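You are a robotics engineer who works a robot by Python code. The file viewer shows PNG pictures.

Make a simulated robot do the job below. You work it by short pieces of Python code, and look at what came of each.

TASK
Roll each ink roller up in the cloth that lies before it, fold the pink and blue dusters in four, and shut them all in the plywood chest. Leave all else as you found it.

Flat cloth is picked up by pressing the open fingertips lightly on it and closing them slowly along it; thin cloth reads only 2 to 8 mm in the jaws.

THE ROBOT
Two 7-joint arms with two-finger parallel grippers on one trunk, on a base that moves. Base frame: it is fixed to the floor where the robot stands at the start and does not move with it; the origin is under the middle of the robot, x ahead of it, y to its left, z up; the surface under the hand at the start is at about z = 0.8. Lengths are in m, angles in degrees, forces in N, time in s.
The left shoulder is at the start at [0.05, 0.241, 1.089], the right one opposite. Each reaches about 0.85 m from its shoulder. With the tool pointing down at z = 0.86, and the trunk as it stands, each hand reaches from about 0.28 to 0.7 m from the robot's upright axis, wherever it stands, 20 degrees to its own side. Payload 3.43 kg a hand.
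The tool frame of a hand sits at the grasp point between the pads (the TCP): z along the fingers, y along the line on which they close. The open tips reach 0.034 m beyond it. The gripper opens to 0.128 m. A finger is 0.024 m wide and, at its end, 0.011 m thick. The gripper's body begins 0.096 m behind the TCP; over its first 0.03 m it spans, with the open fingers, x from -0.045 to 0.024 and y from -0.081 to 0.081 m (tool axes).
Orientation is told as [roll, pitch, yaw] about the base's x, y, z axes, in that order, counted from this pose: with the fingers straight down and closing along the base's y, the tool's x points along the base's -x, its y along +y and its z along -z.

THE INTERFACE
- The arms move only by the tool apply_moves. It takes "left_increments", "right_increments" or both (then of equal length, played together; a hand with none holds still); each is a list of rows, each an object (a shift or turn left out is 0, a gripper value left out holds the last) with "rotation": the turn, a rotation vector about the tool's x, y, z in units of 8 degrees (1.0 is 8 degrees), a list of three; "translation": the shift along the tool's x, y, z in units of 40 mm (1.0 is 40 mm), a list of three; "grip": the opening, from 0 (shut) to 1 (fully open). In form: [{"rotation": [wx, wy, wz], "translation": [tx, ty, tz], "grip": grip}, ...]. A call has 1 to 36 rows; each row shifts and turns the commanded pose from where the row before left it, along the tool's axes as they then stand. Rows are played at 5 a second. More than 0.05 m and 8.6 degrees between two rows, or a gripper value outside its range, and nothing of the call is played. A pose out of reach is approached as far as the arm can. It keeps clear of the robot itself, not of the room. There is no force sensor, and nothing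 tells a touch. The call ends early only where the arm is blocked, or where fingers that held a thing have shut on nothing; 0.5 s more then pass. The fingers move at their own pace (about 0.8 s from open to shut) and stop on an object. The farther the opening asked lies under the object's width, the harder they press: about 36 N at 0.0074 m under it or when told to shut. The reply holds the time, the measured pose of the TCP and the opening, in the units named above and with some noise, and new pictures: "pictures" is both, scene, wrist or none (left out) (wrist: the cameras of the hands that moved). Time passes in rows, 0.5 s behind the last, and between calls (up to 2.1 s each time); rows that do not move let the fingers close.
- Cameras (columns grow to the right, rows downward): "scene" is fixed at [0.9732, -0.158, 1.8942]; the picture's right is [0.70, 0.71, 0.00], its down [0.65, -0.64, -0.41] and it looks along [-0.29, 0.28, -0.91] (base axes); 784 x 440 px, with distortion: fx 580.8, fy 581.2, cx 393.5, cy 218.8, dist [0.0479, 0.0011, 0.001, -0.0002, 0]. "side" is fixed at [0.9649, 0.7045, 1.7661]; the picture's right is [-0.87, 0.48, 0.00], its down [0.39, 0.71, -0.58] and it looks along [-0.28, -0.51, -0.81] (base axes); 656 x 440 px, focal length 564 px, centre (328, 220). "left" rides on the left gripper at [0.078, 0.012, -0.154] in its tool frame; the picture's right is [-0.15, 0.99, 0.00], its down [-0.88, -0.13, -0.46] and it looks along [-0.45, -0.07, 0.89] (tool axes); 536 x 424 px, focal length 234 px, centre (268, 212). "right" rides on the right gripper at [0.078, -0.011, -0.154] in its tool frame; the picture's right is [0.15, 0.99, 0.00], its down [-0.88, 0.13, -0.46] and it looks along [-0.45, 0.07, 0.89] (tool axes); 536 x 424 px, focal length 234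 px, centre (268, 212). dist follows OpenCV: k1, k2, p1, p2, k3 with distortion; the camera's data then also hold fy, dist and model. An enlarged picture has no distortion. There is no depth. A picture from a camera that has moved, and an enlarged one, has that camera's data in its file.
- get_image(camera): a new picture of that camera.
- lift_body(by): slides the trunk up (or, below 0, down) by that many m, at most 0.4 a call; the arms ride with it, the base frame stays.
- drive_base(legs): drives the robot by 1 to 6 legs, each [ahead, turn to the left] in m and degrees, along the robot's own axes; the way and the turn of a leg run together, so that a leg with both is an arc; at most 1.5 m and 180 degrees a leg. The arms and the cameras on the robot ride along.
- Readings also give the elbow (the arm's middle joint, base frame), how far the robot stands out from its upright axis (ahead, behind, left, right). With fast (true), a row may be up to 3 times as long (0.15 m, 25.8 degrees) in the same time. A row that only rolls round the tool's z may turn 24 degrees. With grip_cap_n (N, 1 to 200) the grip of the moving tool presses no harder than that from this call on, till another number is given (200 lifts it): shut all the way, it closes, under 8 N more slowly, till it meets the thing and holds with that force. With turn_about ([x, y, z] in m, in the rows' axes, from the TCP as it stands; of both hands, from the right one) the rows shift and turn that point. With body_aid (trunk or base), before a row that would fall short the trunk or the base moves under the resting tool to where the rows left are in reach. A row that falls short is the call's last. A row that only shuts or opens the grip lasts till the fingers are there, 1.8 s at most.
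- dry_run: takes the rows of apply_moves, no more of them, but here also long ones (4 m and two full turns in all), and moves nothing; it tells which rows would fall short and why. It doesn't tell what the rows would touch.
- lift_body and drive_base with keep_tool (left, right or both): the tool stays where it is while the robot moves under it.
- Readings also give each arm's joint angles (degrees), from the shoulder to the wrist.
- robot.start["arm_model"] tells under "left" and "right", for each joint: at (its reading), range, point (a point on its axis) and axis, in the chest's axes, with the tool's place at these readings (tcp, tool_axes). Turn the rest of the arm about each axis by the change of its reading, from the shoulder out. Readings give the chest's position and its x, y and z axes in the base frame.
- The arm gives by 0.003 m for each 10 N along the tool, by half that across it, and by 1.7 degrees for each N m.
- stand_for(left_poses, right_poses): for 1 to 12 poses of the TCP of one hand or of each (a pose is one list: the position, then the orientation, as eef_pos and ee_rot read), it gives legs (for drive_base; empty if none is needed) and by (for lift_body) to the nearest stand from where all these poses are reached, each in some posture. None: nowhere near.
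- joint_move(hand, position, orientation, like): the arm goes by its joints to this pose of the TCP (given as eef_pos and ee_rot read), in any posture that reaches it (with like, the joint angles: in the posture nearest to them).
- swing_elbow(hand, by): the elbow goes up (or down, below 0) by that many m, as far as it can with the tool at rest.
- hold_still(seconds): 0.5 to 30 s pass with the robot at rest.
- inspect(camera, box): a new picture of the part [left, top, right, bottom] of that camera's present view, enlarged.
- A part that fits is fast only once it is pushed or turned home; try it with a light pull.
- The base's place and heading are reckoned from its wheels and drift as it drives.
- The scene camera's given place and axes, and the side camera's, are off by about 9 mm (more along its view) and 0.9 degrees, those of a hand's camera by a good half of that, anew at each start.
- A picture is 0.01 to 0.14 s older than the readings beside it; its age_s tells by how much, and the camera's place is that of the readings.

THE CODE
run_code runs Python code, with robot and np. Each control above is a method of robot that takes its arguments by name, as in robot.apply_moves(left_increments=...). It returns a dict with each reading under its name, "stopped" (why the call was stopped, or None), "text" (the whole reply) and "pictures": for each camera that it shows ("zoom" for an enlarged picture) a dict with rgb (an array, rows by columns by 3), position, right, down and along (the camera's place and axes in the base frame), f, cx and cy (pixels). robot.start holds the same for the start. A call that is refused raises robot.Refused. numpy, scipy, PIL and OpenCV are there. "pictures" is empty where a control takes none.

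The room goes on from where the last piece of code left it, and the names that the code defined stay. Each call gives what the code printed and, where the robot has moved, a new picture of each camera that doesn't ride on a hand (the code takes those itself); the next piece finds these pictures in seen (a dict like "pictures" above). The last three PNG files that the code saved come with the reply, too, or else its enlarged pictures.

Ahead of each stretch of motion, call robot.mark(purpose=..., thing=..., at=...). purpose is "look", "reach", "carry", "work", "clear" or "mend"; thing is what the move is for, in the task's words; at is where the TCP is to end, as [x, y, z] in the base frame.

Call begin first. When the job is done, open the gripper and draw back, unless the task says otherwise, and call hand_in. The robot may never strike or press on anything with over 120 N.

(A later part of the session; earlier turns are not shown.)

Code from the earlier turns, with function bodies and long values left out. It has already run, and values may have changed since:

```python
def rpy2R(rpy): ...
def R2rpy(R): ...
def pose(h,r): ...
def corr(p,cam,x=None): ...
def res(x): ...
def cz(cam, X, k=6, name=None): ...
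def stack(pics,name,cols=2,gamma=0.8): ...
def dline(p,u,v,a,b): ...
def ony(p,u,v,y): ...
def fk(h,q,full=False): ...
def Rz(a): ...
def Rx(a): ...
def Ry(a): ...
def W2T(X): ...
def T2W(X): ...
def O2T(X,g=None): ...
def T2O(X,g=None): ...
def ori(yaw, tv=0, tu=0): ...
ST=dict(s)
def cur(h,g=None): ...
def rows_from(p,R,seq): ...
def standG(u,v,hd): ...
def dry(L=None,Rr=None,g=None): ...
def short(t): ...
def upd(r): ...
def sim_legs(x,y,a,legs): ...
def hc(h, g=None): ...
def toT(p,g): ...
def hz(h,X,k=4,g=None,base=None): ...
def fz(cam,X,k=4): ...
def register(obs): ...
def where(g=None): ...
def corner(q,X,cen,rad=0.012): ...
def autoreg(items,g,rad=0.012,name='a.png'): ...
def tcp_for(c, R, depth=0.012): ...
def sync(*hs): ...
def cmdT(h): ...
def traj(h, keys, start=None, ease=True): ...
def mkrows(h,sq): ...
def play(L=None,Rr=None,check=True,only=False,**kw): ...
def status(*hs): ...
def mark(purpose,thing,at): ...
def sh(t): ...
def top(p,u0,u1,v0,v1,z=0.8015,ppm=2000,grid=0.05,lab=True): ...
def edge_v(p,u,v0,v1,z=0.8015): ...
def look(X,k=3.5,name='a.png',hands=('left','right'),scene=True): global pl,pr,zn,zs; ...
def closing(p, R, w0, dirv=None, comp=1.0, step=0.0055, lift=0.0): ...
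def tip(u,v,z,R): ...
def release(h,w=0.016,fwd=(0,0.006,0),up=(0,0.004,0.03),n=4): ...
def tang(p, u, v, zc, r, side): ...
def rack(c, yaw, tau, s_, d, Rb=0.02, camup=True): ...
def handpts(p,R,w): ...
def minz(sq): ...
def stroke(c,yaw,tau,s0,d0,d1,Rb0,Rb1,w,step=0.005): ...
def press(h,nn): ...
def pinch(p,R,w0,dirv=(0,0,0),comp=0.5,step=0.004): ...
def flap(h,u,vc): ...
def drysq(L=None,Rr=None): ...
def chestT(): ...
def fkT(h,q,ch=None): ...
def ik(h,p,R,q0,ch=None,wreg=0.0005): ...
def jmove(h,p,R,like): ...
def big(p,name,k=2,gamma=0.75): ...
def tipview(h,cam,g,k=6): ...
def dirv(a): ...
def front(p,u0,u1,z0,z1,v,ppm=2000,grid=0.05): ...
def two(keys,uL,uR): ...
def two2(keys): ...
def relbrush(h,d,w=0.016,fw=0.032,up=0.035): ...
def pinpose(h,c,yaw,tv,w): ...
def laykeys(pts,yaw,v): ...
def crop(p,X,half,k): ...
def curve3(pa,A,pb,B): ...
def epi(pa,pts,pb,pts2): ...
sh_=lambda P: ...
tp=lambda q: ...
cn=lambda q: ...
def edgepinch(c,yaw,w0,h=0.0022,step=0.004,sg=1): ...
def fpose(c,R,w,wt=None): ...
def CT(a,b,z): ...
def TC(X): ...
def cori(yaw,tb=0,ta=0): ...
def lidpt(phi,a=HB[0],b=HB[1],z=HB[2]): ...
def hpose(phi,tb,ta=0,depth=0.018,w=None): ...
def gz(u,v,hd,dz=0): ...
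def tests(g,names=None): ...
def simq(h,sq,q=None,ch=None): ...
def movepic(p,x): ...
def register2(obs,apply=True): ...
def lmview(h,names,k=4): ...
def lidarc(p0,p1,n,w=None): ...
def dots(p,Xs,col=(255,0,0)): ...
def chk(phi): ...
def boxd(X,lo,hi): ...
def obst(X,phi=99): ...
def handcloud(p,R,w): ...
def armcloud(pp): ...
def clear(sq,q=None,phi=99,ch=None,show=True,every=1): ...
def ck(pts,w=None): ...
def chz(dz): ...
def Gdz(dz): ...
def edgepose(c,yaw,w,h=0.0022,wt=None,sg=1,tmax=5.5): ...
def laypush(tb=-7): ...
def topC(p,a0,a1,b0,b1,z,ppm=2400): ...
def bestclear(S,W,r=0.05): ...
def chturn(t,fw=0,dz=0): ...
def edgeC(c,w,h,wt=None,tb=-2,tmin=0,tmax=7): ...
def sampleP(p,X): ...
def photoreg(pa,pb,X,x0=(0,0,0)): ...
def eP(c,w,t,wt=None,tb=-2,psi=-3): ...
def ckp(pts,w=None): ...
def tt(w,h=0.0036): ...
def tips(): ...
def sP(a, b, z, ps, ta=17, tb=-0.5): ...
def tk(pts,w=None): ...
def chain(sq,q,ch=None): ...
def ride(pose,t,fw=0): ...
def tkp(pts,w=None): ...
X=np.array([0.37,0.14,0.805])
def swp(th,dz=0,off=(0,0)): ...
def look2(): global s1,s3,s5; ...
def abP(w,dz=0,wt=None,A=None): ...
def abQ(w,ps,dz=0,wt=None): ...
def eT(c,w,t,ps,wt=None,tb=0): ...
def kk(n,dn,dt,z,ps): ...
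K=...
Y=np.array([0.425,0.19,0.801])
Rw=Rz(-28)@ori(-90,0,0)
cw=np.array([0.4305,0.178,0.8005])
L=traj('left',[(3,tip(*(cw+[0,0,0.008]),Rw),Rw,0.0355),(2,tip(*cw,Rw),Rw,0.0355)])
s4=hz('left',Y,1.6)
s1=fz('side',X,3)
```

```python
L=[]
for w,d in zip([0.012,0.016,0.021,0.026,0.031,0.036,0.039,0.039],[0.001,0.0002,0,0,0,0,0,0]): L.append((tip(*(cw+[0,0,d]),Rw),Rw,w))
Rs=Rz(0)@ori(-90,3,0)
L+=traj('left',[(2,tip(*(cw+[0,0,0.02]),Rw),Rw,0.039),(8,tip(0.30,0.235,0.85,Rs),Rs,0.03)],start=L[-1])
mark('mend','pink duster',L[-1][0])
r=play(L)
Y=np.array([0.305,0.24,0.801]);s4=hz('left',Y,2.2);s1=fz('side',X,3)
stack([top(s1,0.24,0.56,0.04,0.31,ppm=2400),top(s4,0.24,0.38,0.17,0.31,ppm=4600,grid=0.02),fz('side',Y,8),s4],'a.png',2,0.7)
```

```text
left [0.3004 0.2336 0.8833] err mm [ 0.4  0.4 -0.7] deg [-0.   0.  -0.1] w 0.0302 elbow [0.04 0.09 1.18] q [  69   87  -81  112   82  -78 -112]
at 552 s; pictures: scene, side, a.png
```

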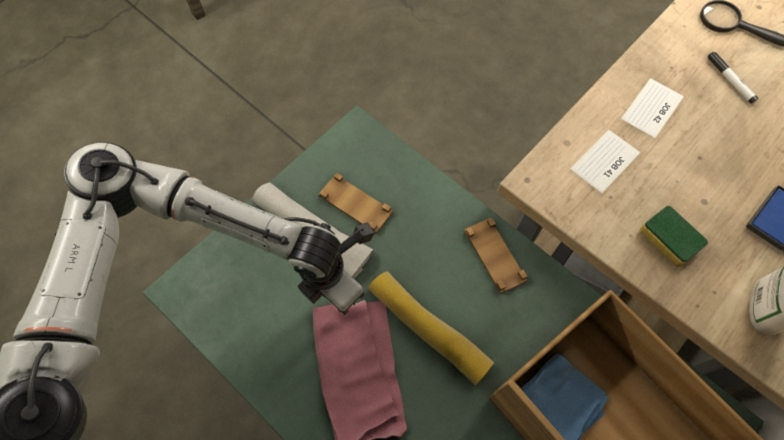

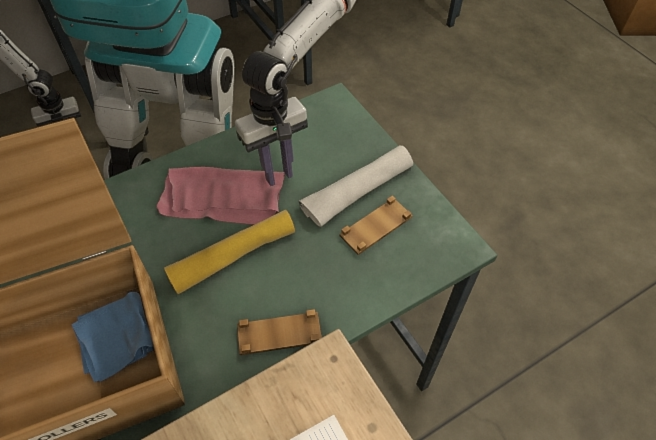

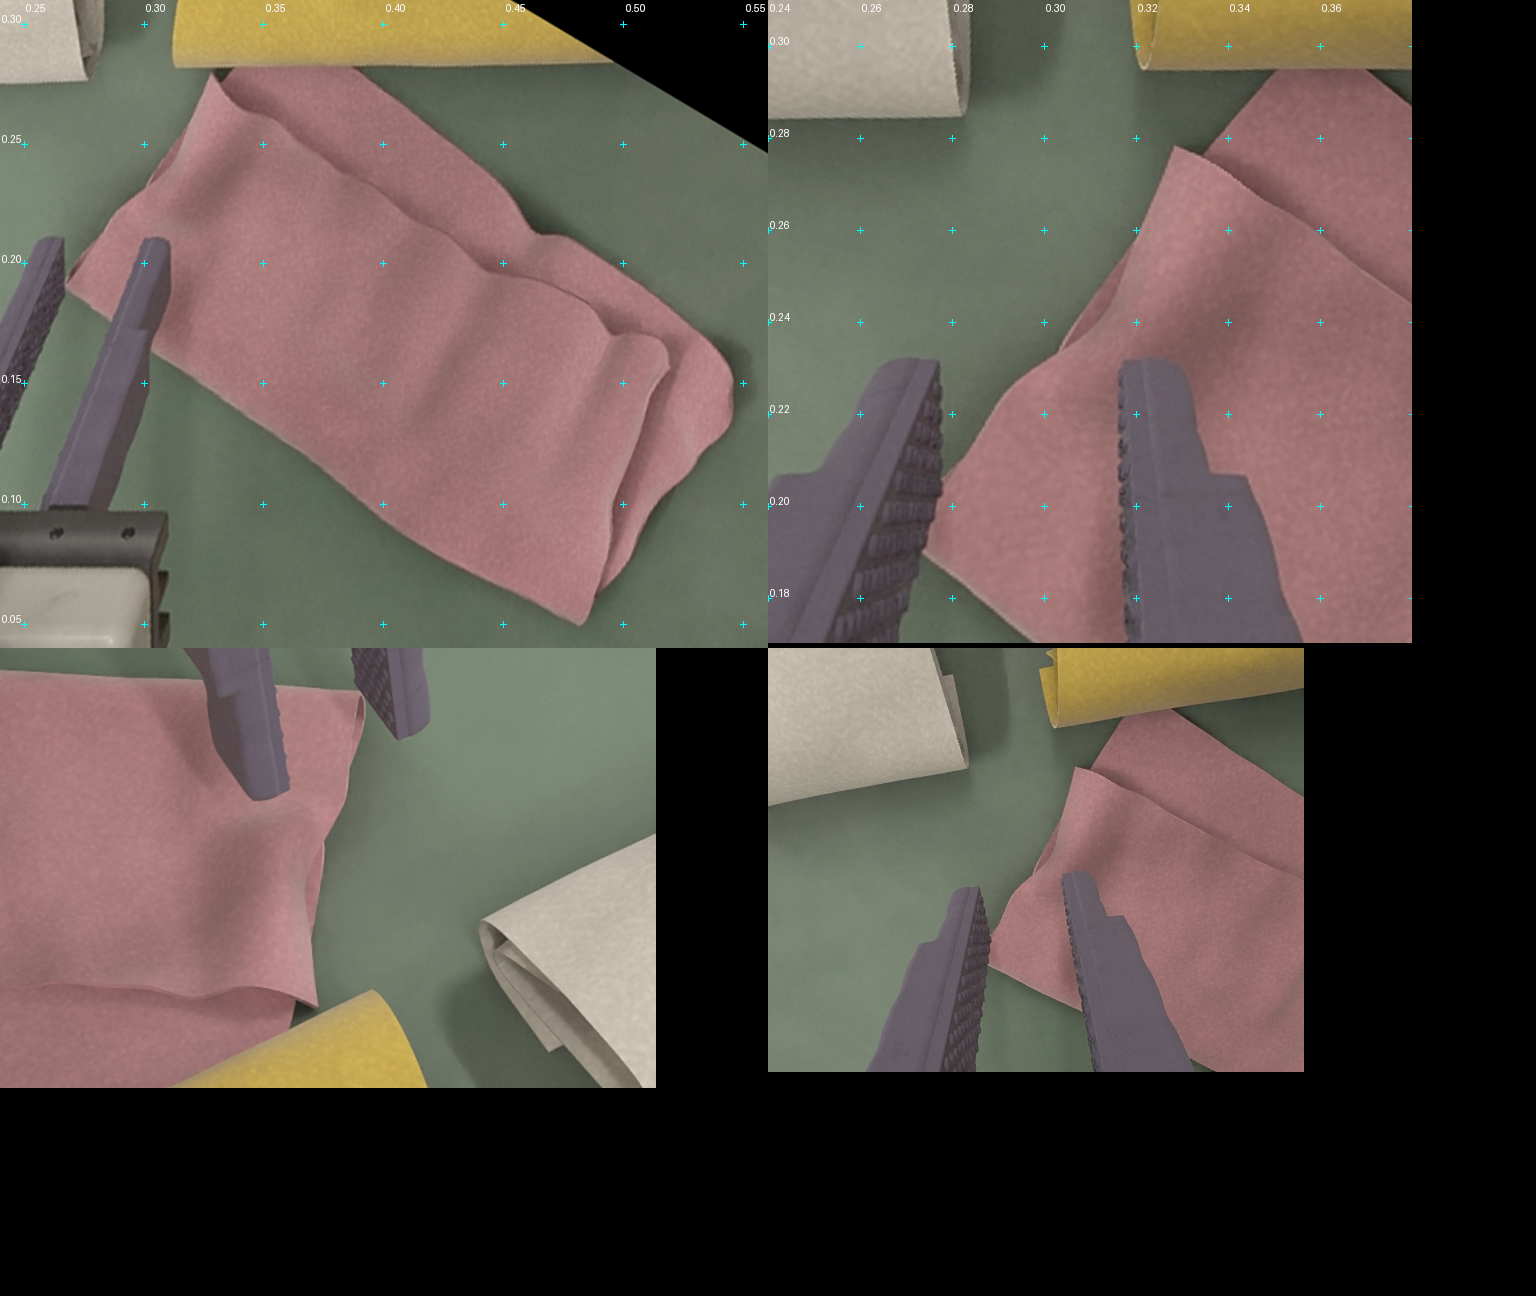

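```python
ps=55;tt_=Rz(ps)@[1,0,0];E0=np.array([0.415,0.218,0.0])
Rs=Rz(ps)@ori(-90,0,-0.5)
cc=E0-tt_*0.018
L=traj('left',[(10,tip(cc[0],cc[1],0.826,Rs),Rs,0.043)])
Q,e,m,EL=chain(L,np.array(ST['left_joint angles'],float));print(e,m.round())
mark('mend','pink duster',L[-1][0])
r=play(L)
Y=E0+[0,0,0.802];s4=hz('left',Y,3);s1=fz('side',Y,7);s5=fz('scene',Y,6)
stack([top(s1,0.36,0.48,0.16,0.27,ppm=5500,grid=0.02),top(s4,0.36,0.48,0.16,0.27,ppm=5500,grid=0.02),s1,s4],'a.png',2,0.7)
```

```text
1.0374973110173793e-05 [101.  61.  66.  32.  82.  32.  64.]
left [0.4051 0.2031 0.8592] err mm [ 0.3 -0.4 -0.8] deg [ 0.3 -0.1 -0.2] w 0.0434 elbow [0.12 0.14 1.14] q [ 70  69 -83 107  80 -82 -44]
at 555 s; pictures: scene, side, a.png
```

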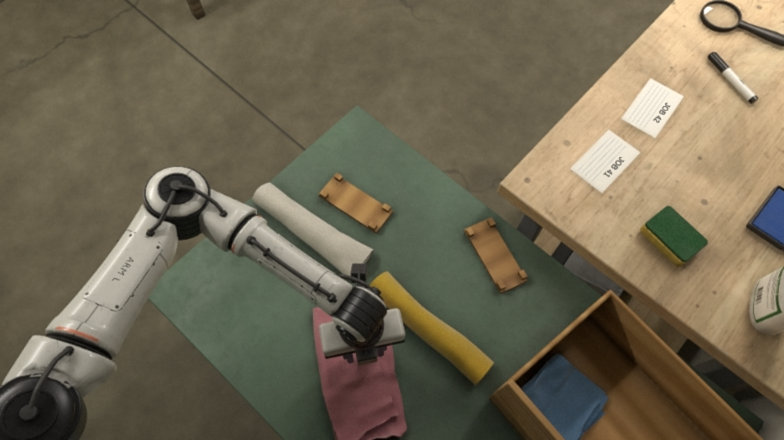

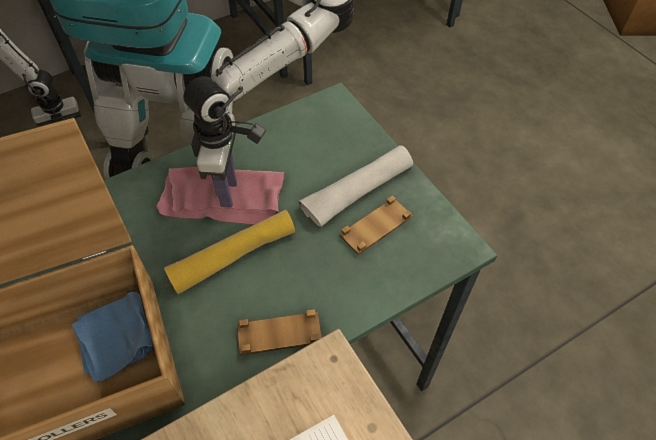

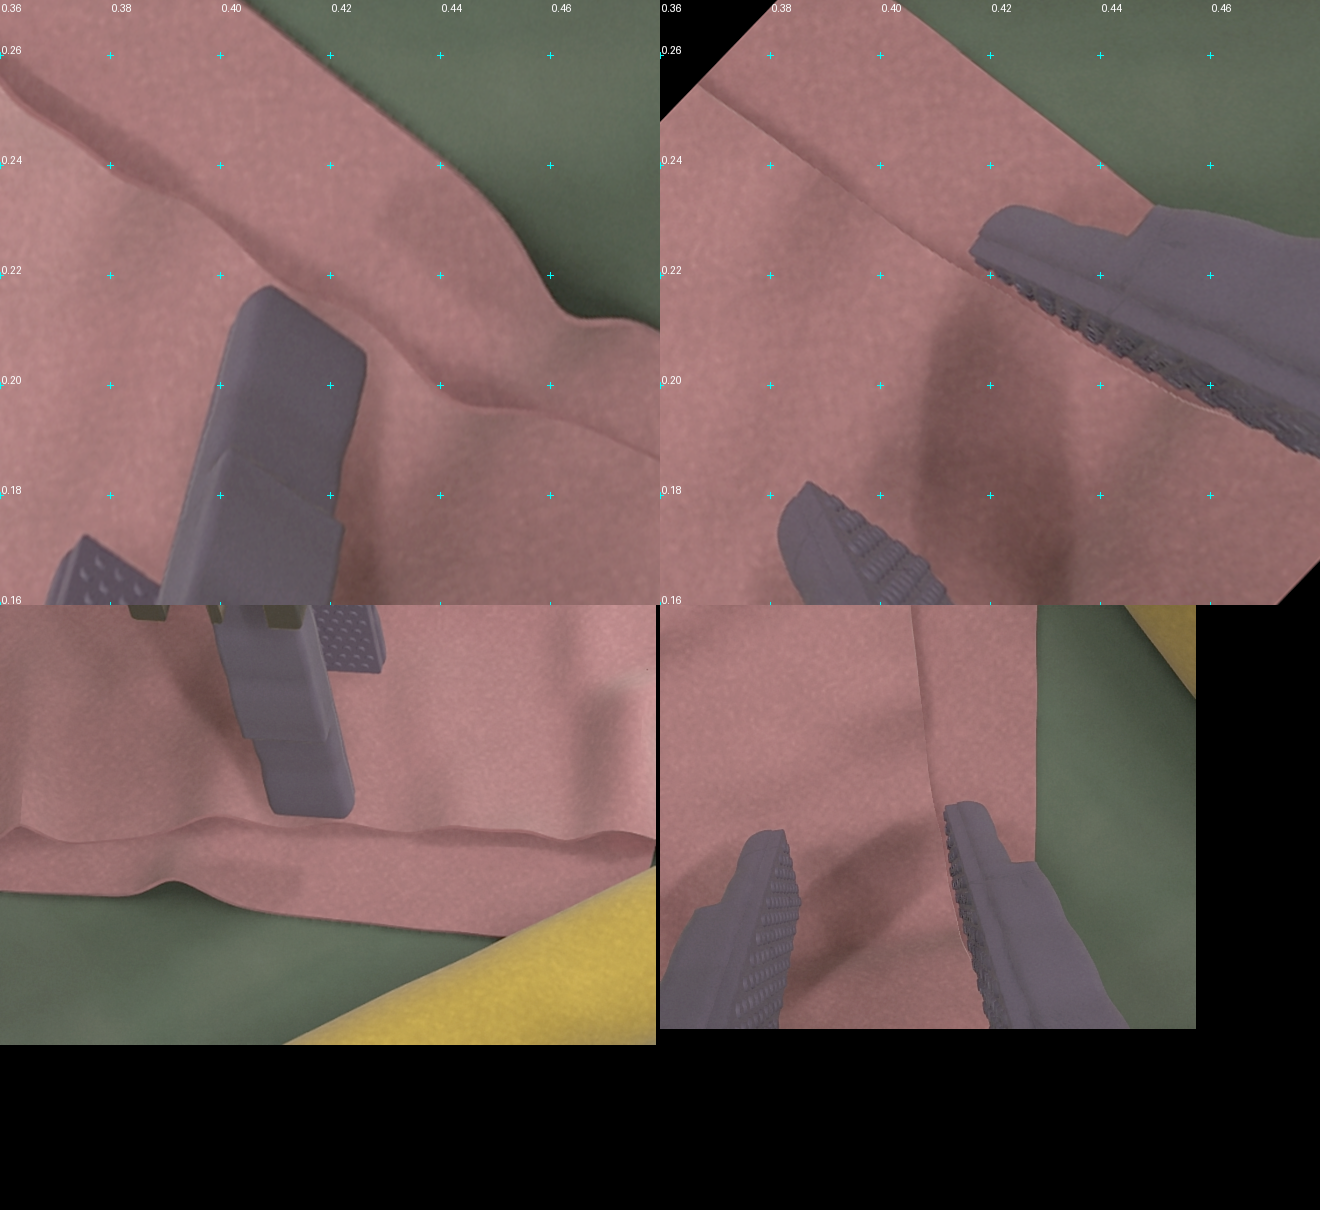

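```python
E0=np.array([0.410,0.224,0.8002]);c=E0-tt_*0.0445
def eM(c,w,t,ps,wt=None,tb=0):
    R=Rz(ps)@ori(-90,tb,t);return np.array(c)+R@np.array([0,(w/2+0.0055),-0.034]),R,(w if wt is None else wt)
w0=0.0434
L=traj('left',[(3,*eM(c+[0,0,0.005],w0,-0.2,ps)[:2],0.043),(2,*eM(c,w0,-0.2,ps)[:2],0.043)])
ws=[0.043,0.039,0.035,0.031,0.027,0.027];lag=[w0,w0]+ws[1:5]
L+=[eM(c,l,-0.2,ps,wt=w) for w,l in zip(ws,lag)]
r=play(L)
fp=[];Y=E0+[0,0,0.002];s4=hz('left',Y-tt_*0.015,3);s1=fz('side',Y,5)
stack([s1,s4],'a.png',2,0.7)
```

```text
left [0.3973 0.2043 0.8359] err mm [1.8 1.1 1.8] deg [ 0.  -0.1  0. ] w 0.0259 elbow [0.11 0.13 1.14] q [ 68  69 -84 106  78 -78 -45]
at 558 s; pictures: scene, side, a.png
```

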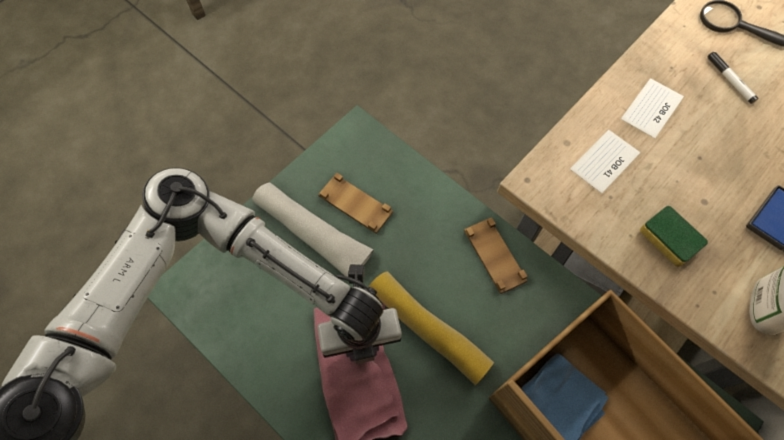

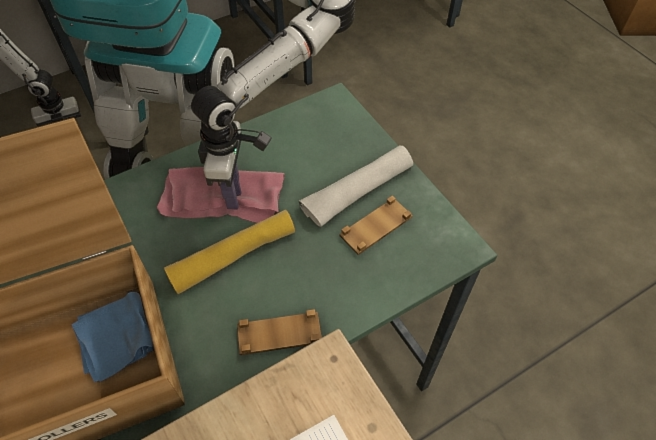

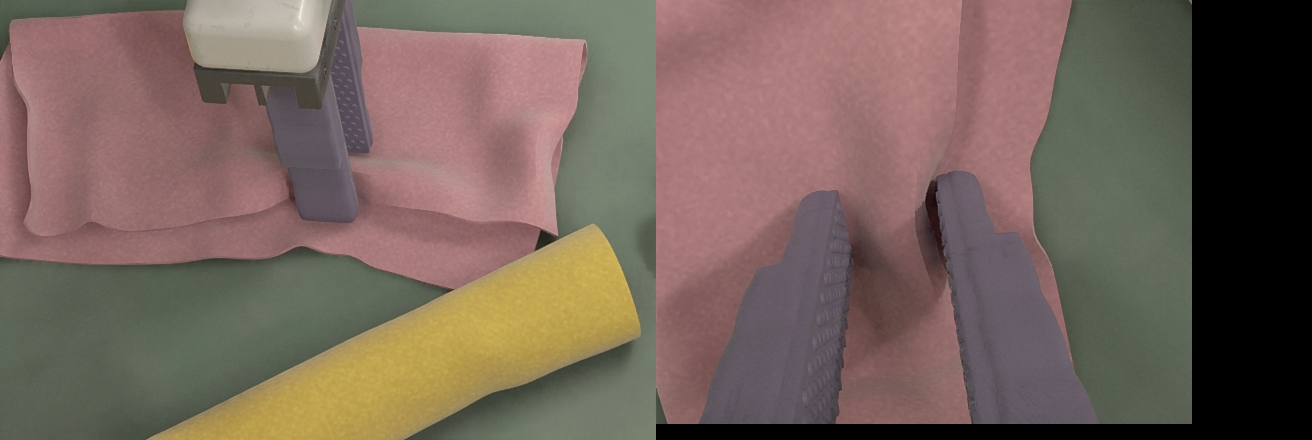

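```python
L=[eM(c+[0,0,0.0004],0.026,1.2,ps,wt=0.027),eM(c+[0,0,0.0006],0.026,2.6,ps,wt=0.027)]
r=play(L)
s4=hz('left',Y-tt_*0.015,3);s1=fz('side',Y,5)
stack([s1,s4],'a.png',2,0.7)
```

```text
left [0.3955 0.2016 0.837 ] err mm [1.3 0.2 1.4] deg [ 0.2 -0.3 -0.2] w 0.0259 elbow [0.1  0.13 1.14] q [ 67  72 -84 110  76 -76 -43]
at 558 s; pictures: scene, side, a.png
```

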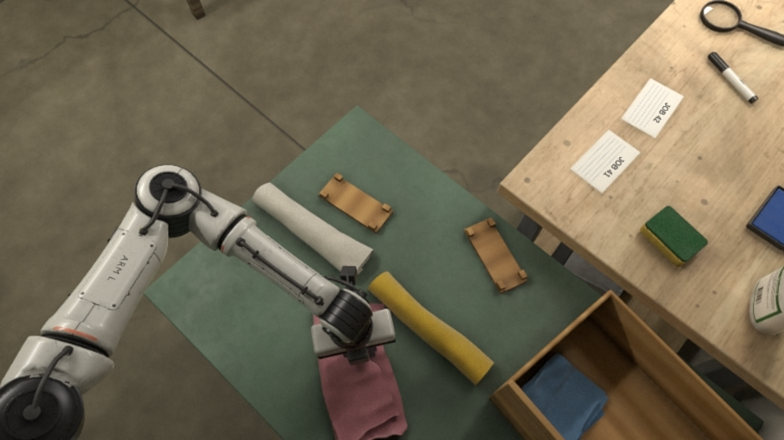

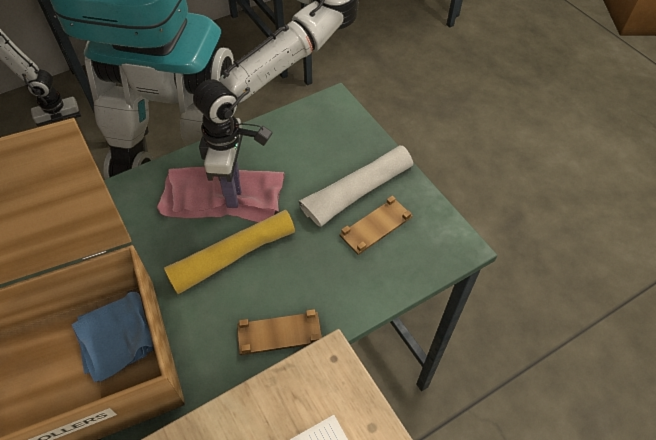

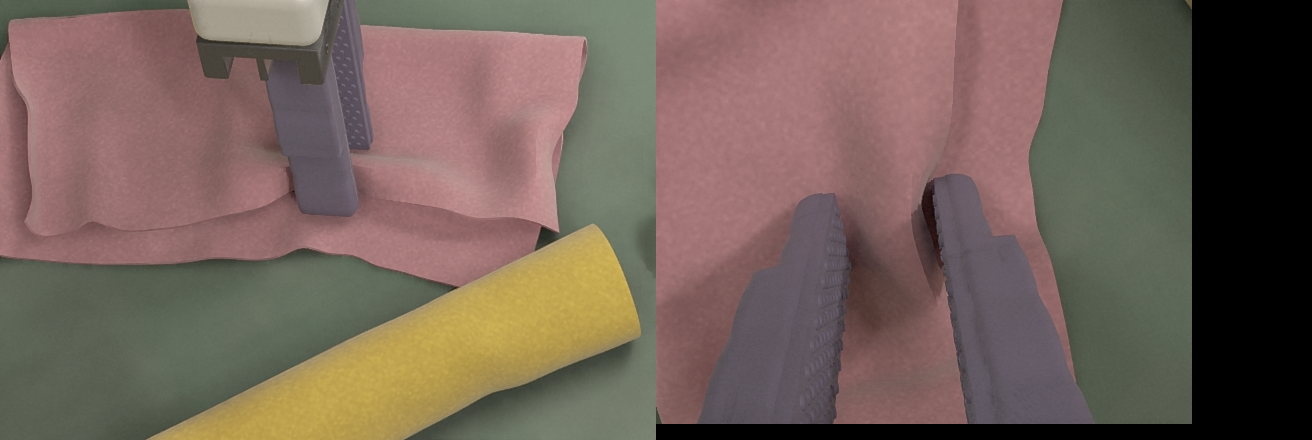

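```python
ws=[0.023,0.019,0.015,0.012,0,0,0];lag=[0.026,0.023,0.019,0.015,0.012,0.006,0.003];dz=[0.0008,0.002,0.004,0.0058,0.0065,0.0065,0.0065]
L=[eM(c+[0,0,d],l,3.5,ps,wt=w) for w,l,d in zip(ws,lag,dz)]
r=play(L)
s4=hz('left',Y-tt_*0.025,2);s1=fz('side',Y,4)
stack([s1,s4],'a.png',2,0.7)
```

```text
left [0.3877 0.1919 0.8409] err mm [ 0.4  0.3 -0.2] deg [0.  0.2 0.2] w 0.0026 elbow [0.09 0.13 1.15] q [ 66  74 -84 113  74 -76 -41]
at 560 s; pictures: scene, side, a.png
```

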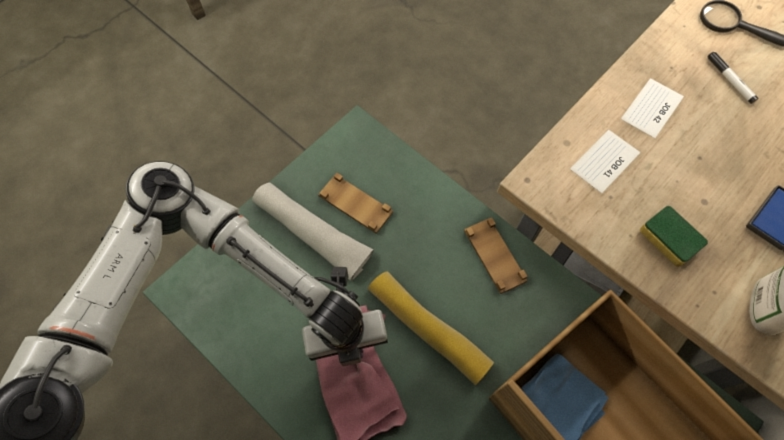

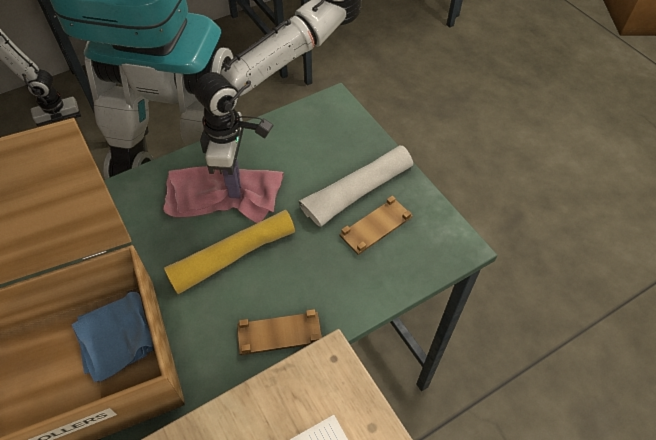

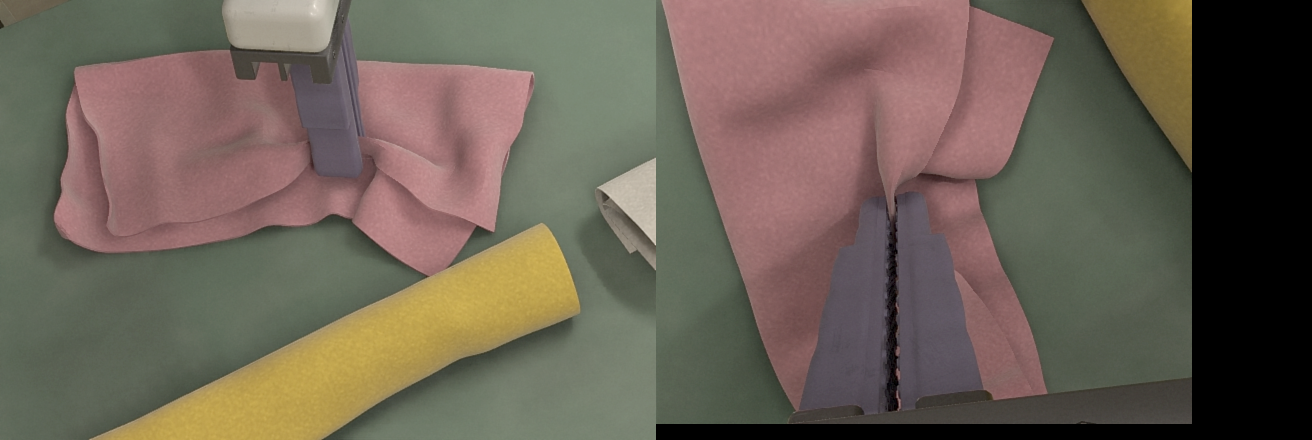

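```python
p,R=cmdT('left')
L=traj('left',[(3,p+[0,0,0.025]-tt_*0.004,R,0)])
r=play(L)
s4=hz('left',Y-tt_*0.025,2);s1=fz('side',Y,4)
stack([s1,s4,hz('left',Y-tt_*0.03+[0,0,0.02],6),fz('side',Y+[0,0,0.01],10)],'a.png',2,0.7)
```

```text
left [0.3855 0.1888 0.8652] err mm [ 0.5  0.5 -0.9] deg [0.  0.2 0.2] w 0.0026 elbow [0.09 0.12 1.15] q [ 68  75 -82 116  77 -79 -41]
at 561 s; pictures: scene, side, a.png
```

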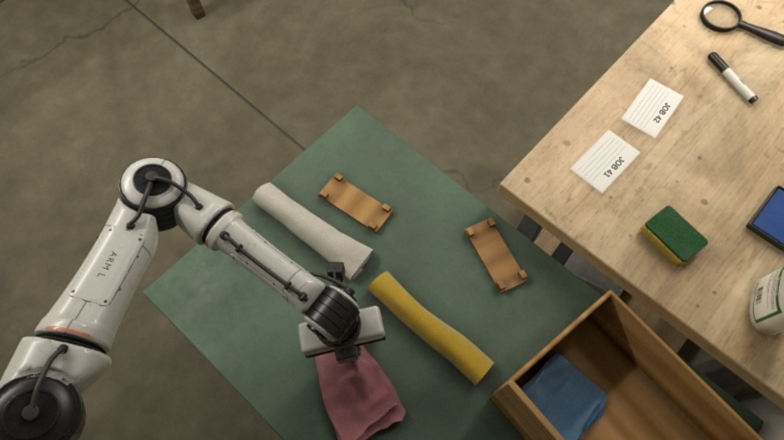

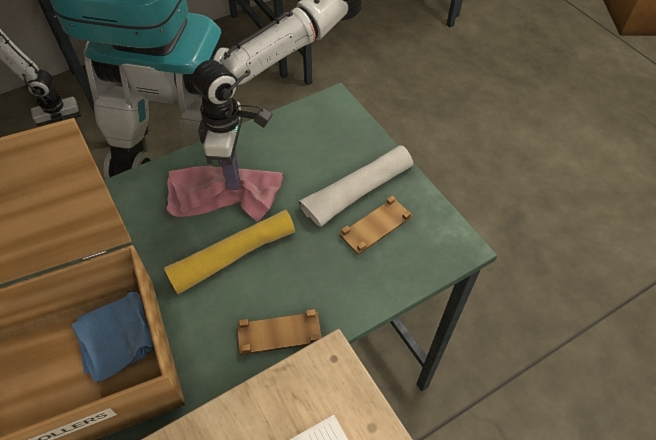

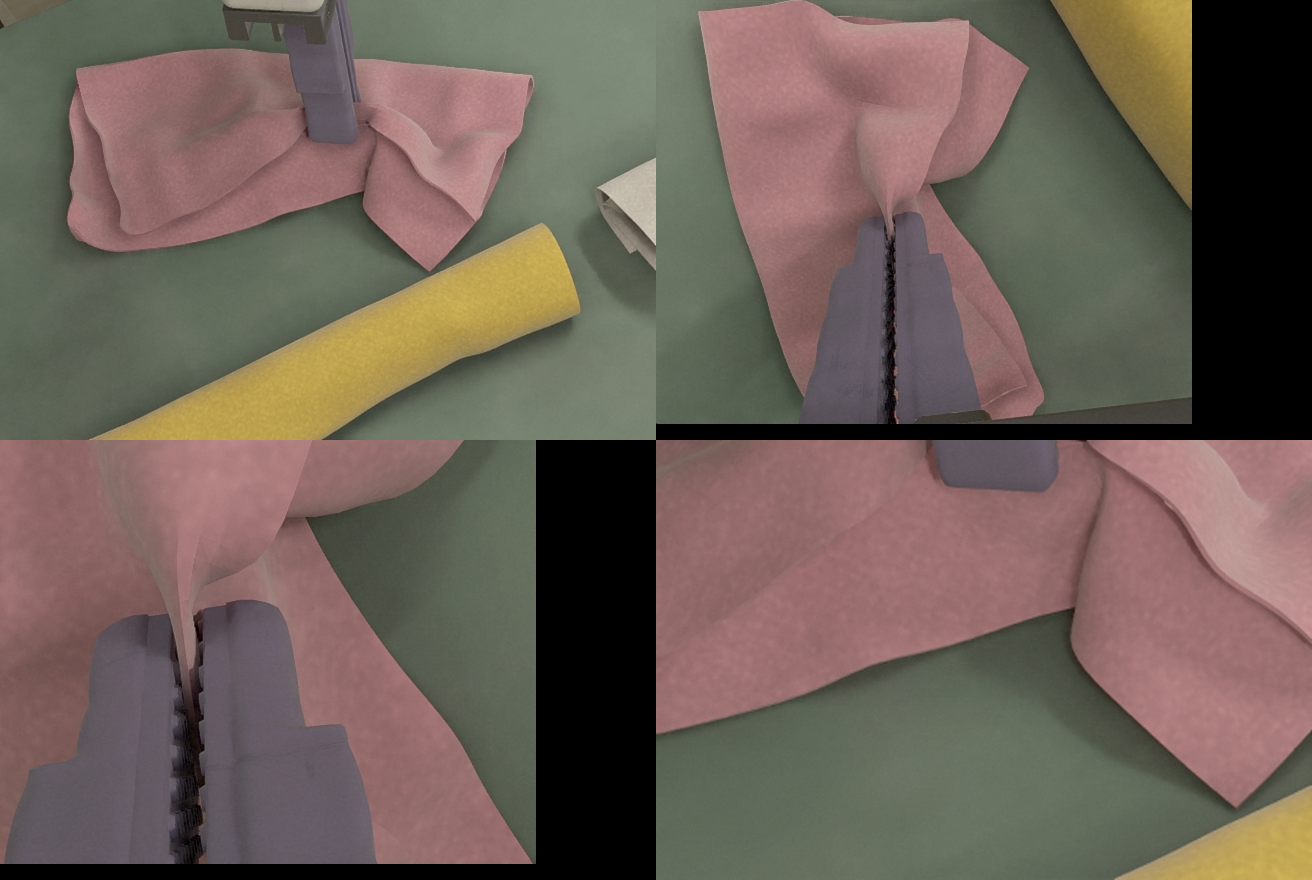

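```python
L=traj('left',[(4,*eM(c+[0,0,0.0012],0.003,-1.5,ps)[:2],0)])
ws=[0.012,0.017,0.022,0.027,0.032,0.037,0.042,0.044,0.044];lag=[0.003,0.012,0.017,0.022,0.027,0.032,0.037,0.042,0.044]
L+=[eM(c+[0,0,0.0002],l,-min(3,np.degrees(0.0011/(l+0.011))),ps,wt=w) for w,l in zip(ws,lag)]
r=play(L)
s4=hz('left',Y-tt_*0.015,1.6);s1=fz('side',X,3.5)
stack([s1,s4],'a.png',2,0.7)
```

```text
left [0.4018 0.2108 0.8358] err mm [1.2 0.2 2. ] deg [ 0.3 -0.1  0. ] w 0.0415 elbow [0.12 0.14 1.14] q [ 70  68 -86 104  80 -78 -46]
at 564 s; pictures: scene, side, a.png
```

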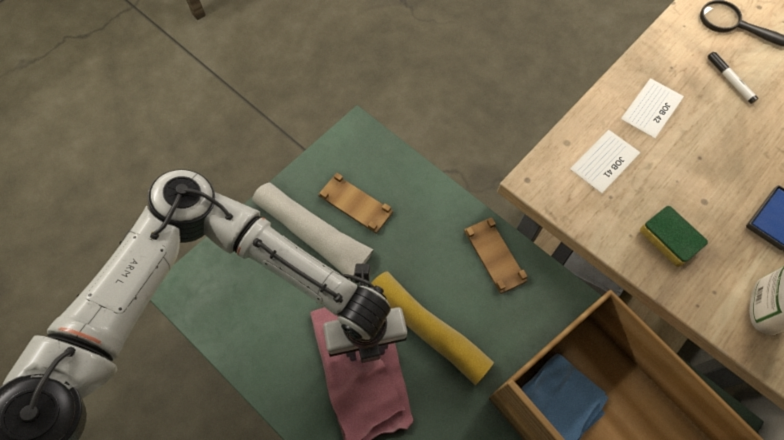

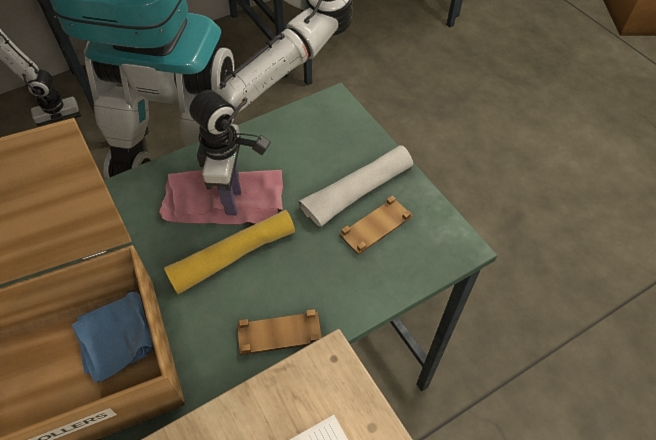

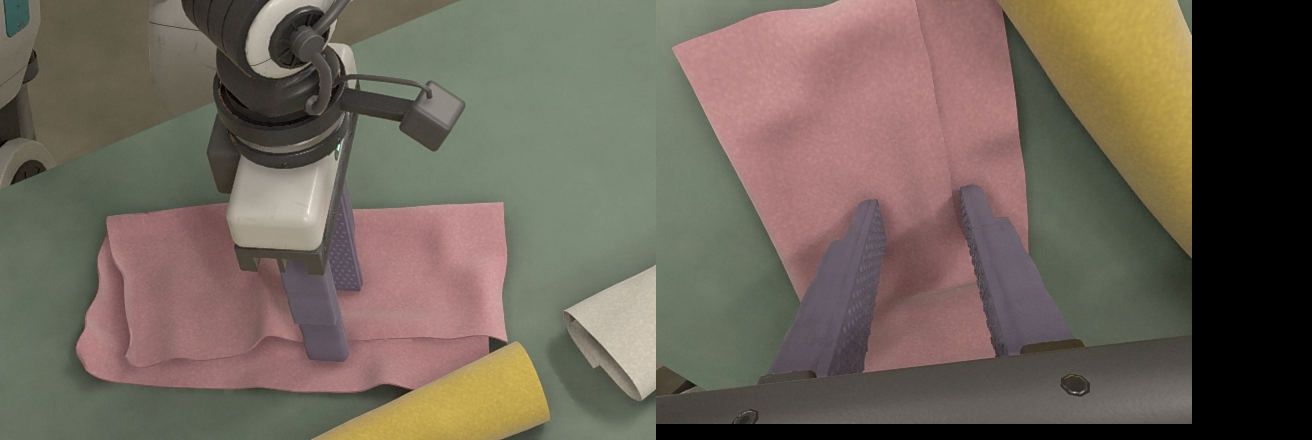

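```python
L=[eM(c+[0,0,0.0004],0.0415,0.3,ps,wt=0.044),eM(c+[0,0,0.0004],0.0415,2.0,ps,wt=0.044)]
r=play(L)
s4=hz('left',Y,5);s1=fz('side',X,3.5);s2=fz('side',Y,12)
stack([top(s1,0.24,0.56,0.04,0.31,ppm=2000),s4,s2,fz('scene',X,2.6)],'a.png',2,0.7)
```

```text
left [0.4    0.2083 0.837 ] err mm [1.1 0.2 1.5] deg [-0.1 -0.   0. ] w 0.0444 elbow [0.11 0.13 1.14] q [ 69  70 -86 107  77 -76 -44]
at 565 s; pictures: scene, side, a.png
```

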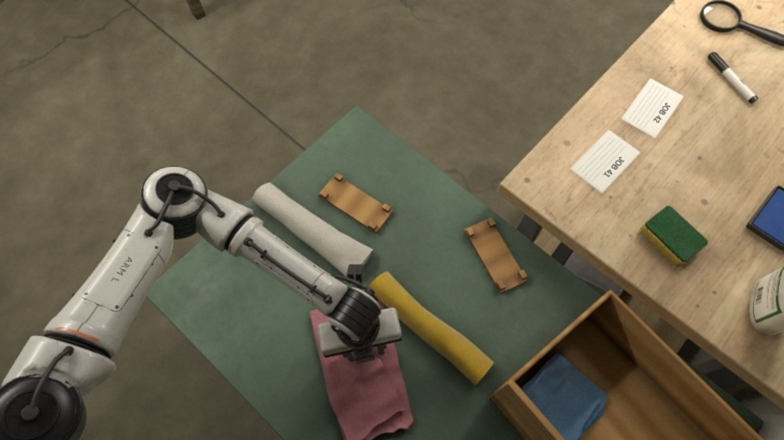

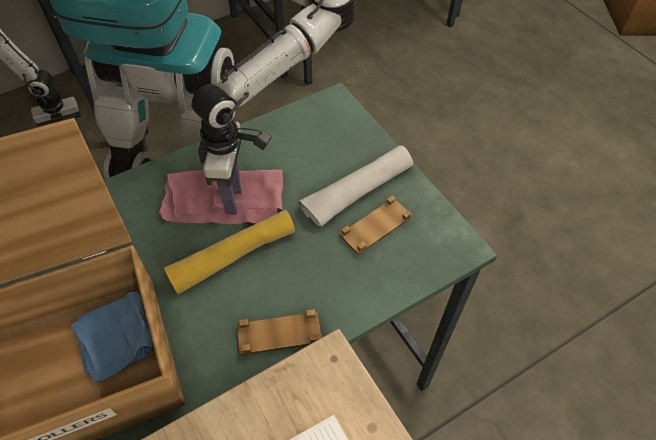

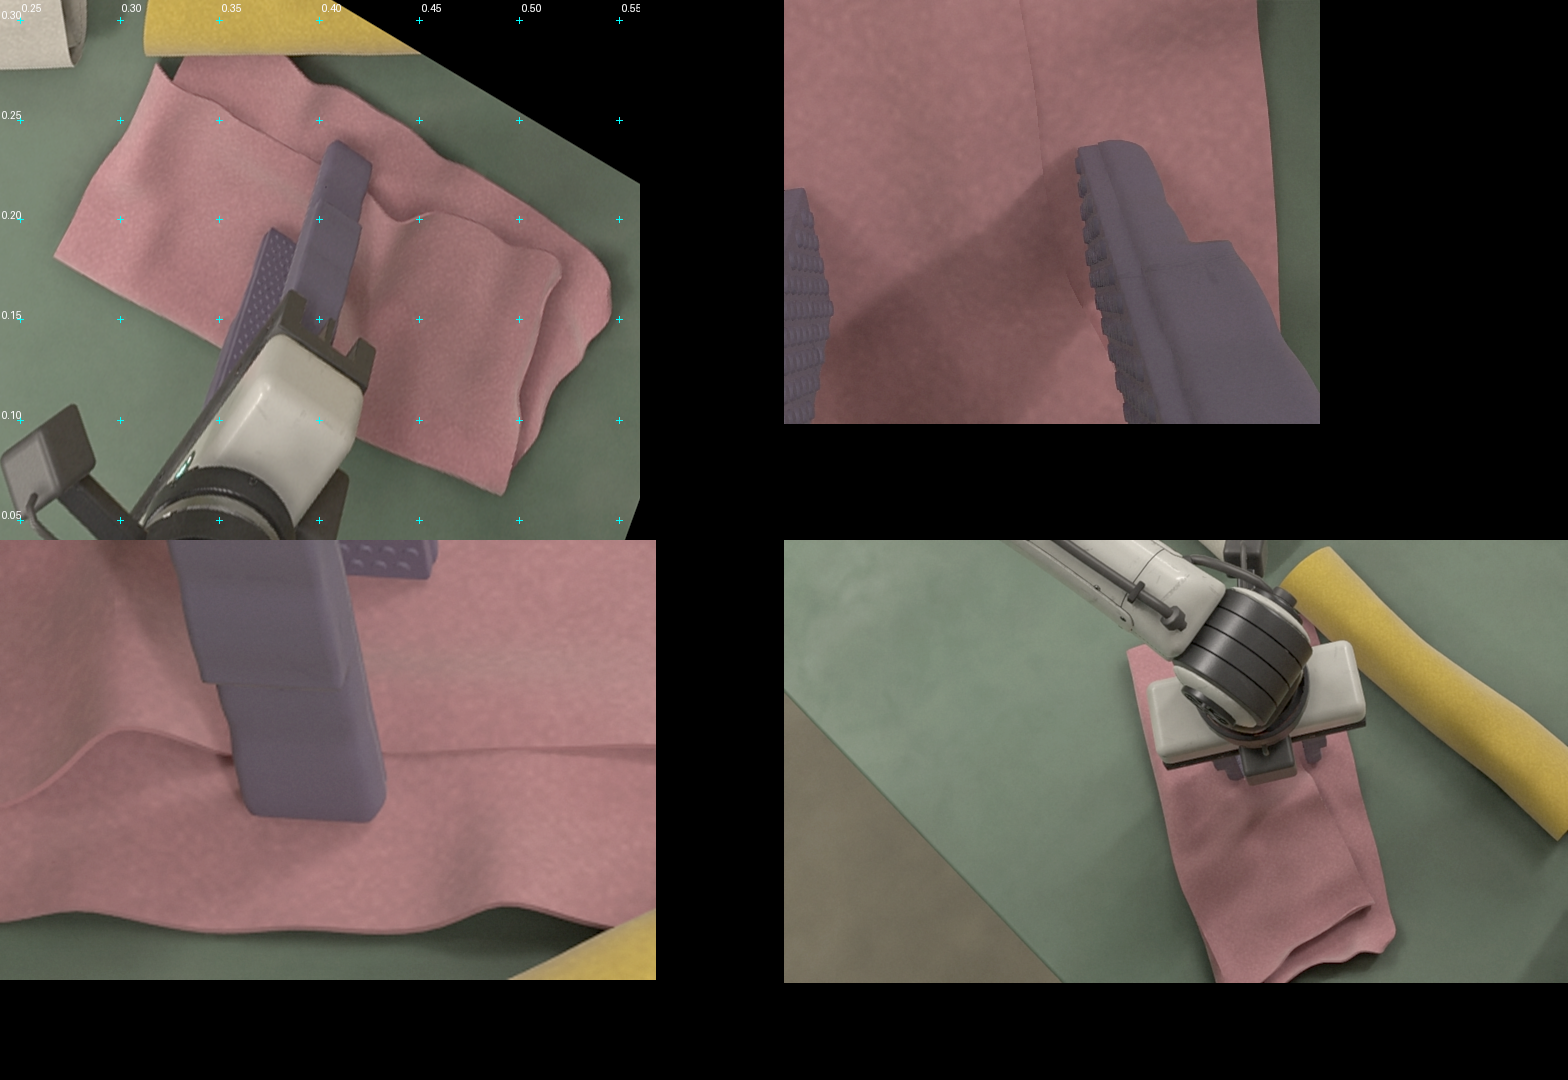

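```python
ws=[0.040,0.036,0.032,0.028,0.028];lag=[0.044,0.040,0.036,0.032,0.028]
L=[eM(c+[0,0,0.0004],l,np.degrees(0.0017/(l+0.011)),ps,wt=w) for w,l in zip(ws,lag)]
r=play(L)
s4=hz('left',Y-tt_*0.015,3.5);s1=fz('side',Y,5)
stack([s1,s4],'a.png',2,0.7)
```

```text
left [0.3965 0.2031 0.837 ] err mm [1.7 0.8 1.6] deg [0.3 0.  0.1] w 0.0264 elbow [0.11 0.13 1.14] q [ 69  71 -86 109  76 -76 -43]
at 567 s; pictures: scene, side, a.png
```

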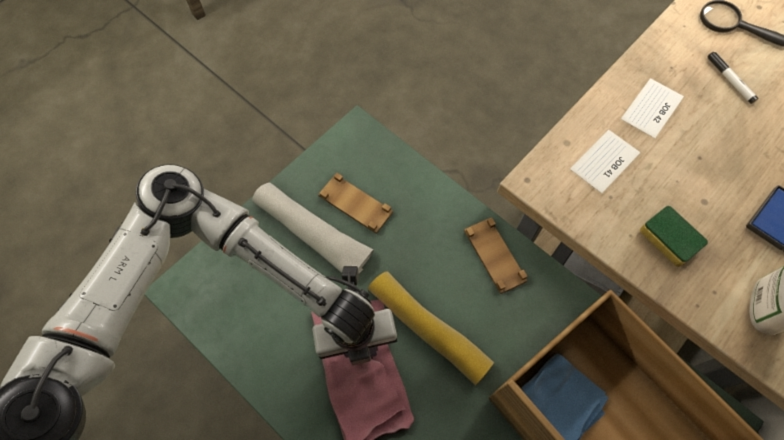

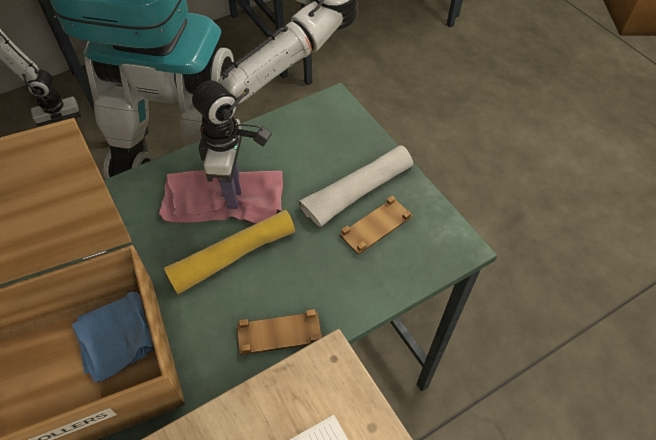

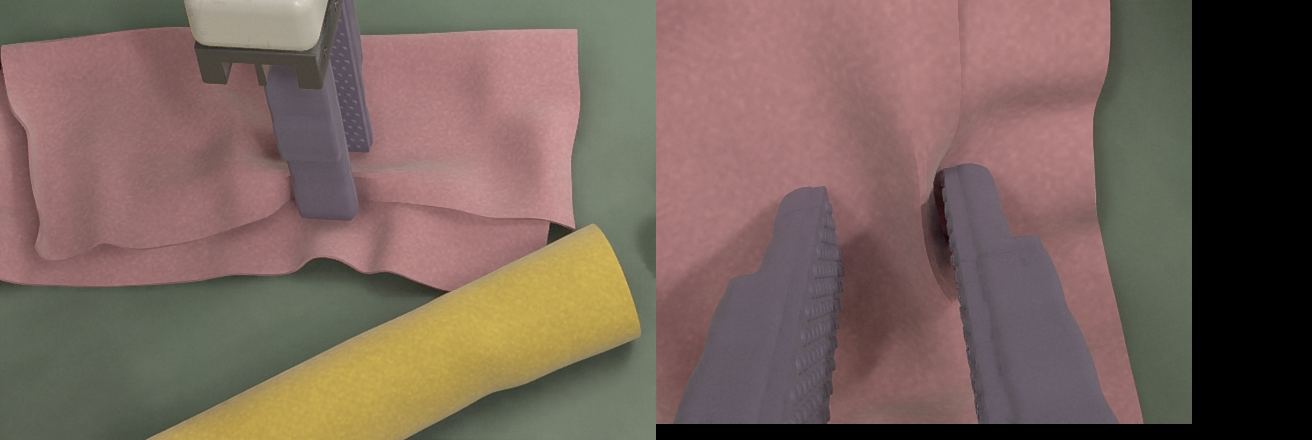

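```python
ws=[0.028,0.032,0.037,0.042,0.044,0.044];lag=[0.0264,0.0264,0.032,0.037,0.042,0.044]
L=[eM(c+[0,0,0.0002],l,-np.degrees(0.0011/(l+0.011)),ps,wt=w) for w,l in zip(ws,lag)]
Rn=Rz(-28)@ori(-90,0,2);p,R,_=L[-1]
L+=traj('left',[(2,p+[0,0,0.016],R,0.044),(14,tip(0.322,0.245,0.828,Rn),Rn,0.043)],start=L[-1])
mark('mend','pink duster',L[-1][0])
r=play(L)
Y=np.array([0.315,0.25,0.801]);s4=hz('left',Y,1.8);s1=fz('side',X,3)
stack([top(s1,0.24,0.56,0.04,0.31,ppm=2400),top(s4,0.25,0.40,0.17,0.31,ppm=4600,grid=0.02),fz('side',Y,7),s4],'a.png',2,0.7)
```

```text
left [0.3211 0.2455 0.8615] err mm [ 0.1 -0.  -0.5] deg [-0.  -0.2 -0.1] w 0.0422 elbow [0.06 0.1  1.16] q [  68   82  -81  104   86  -76 -144]
at 572 s; pictures: scene, side, a.png
```

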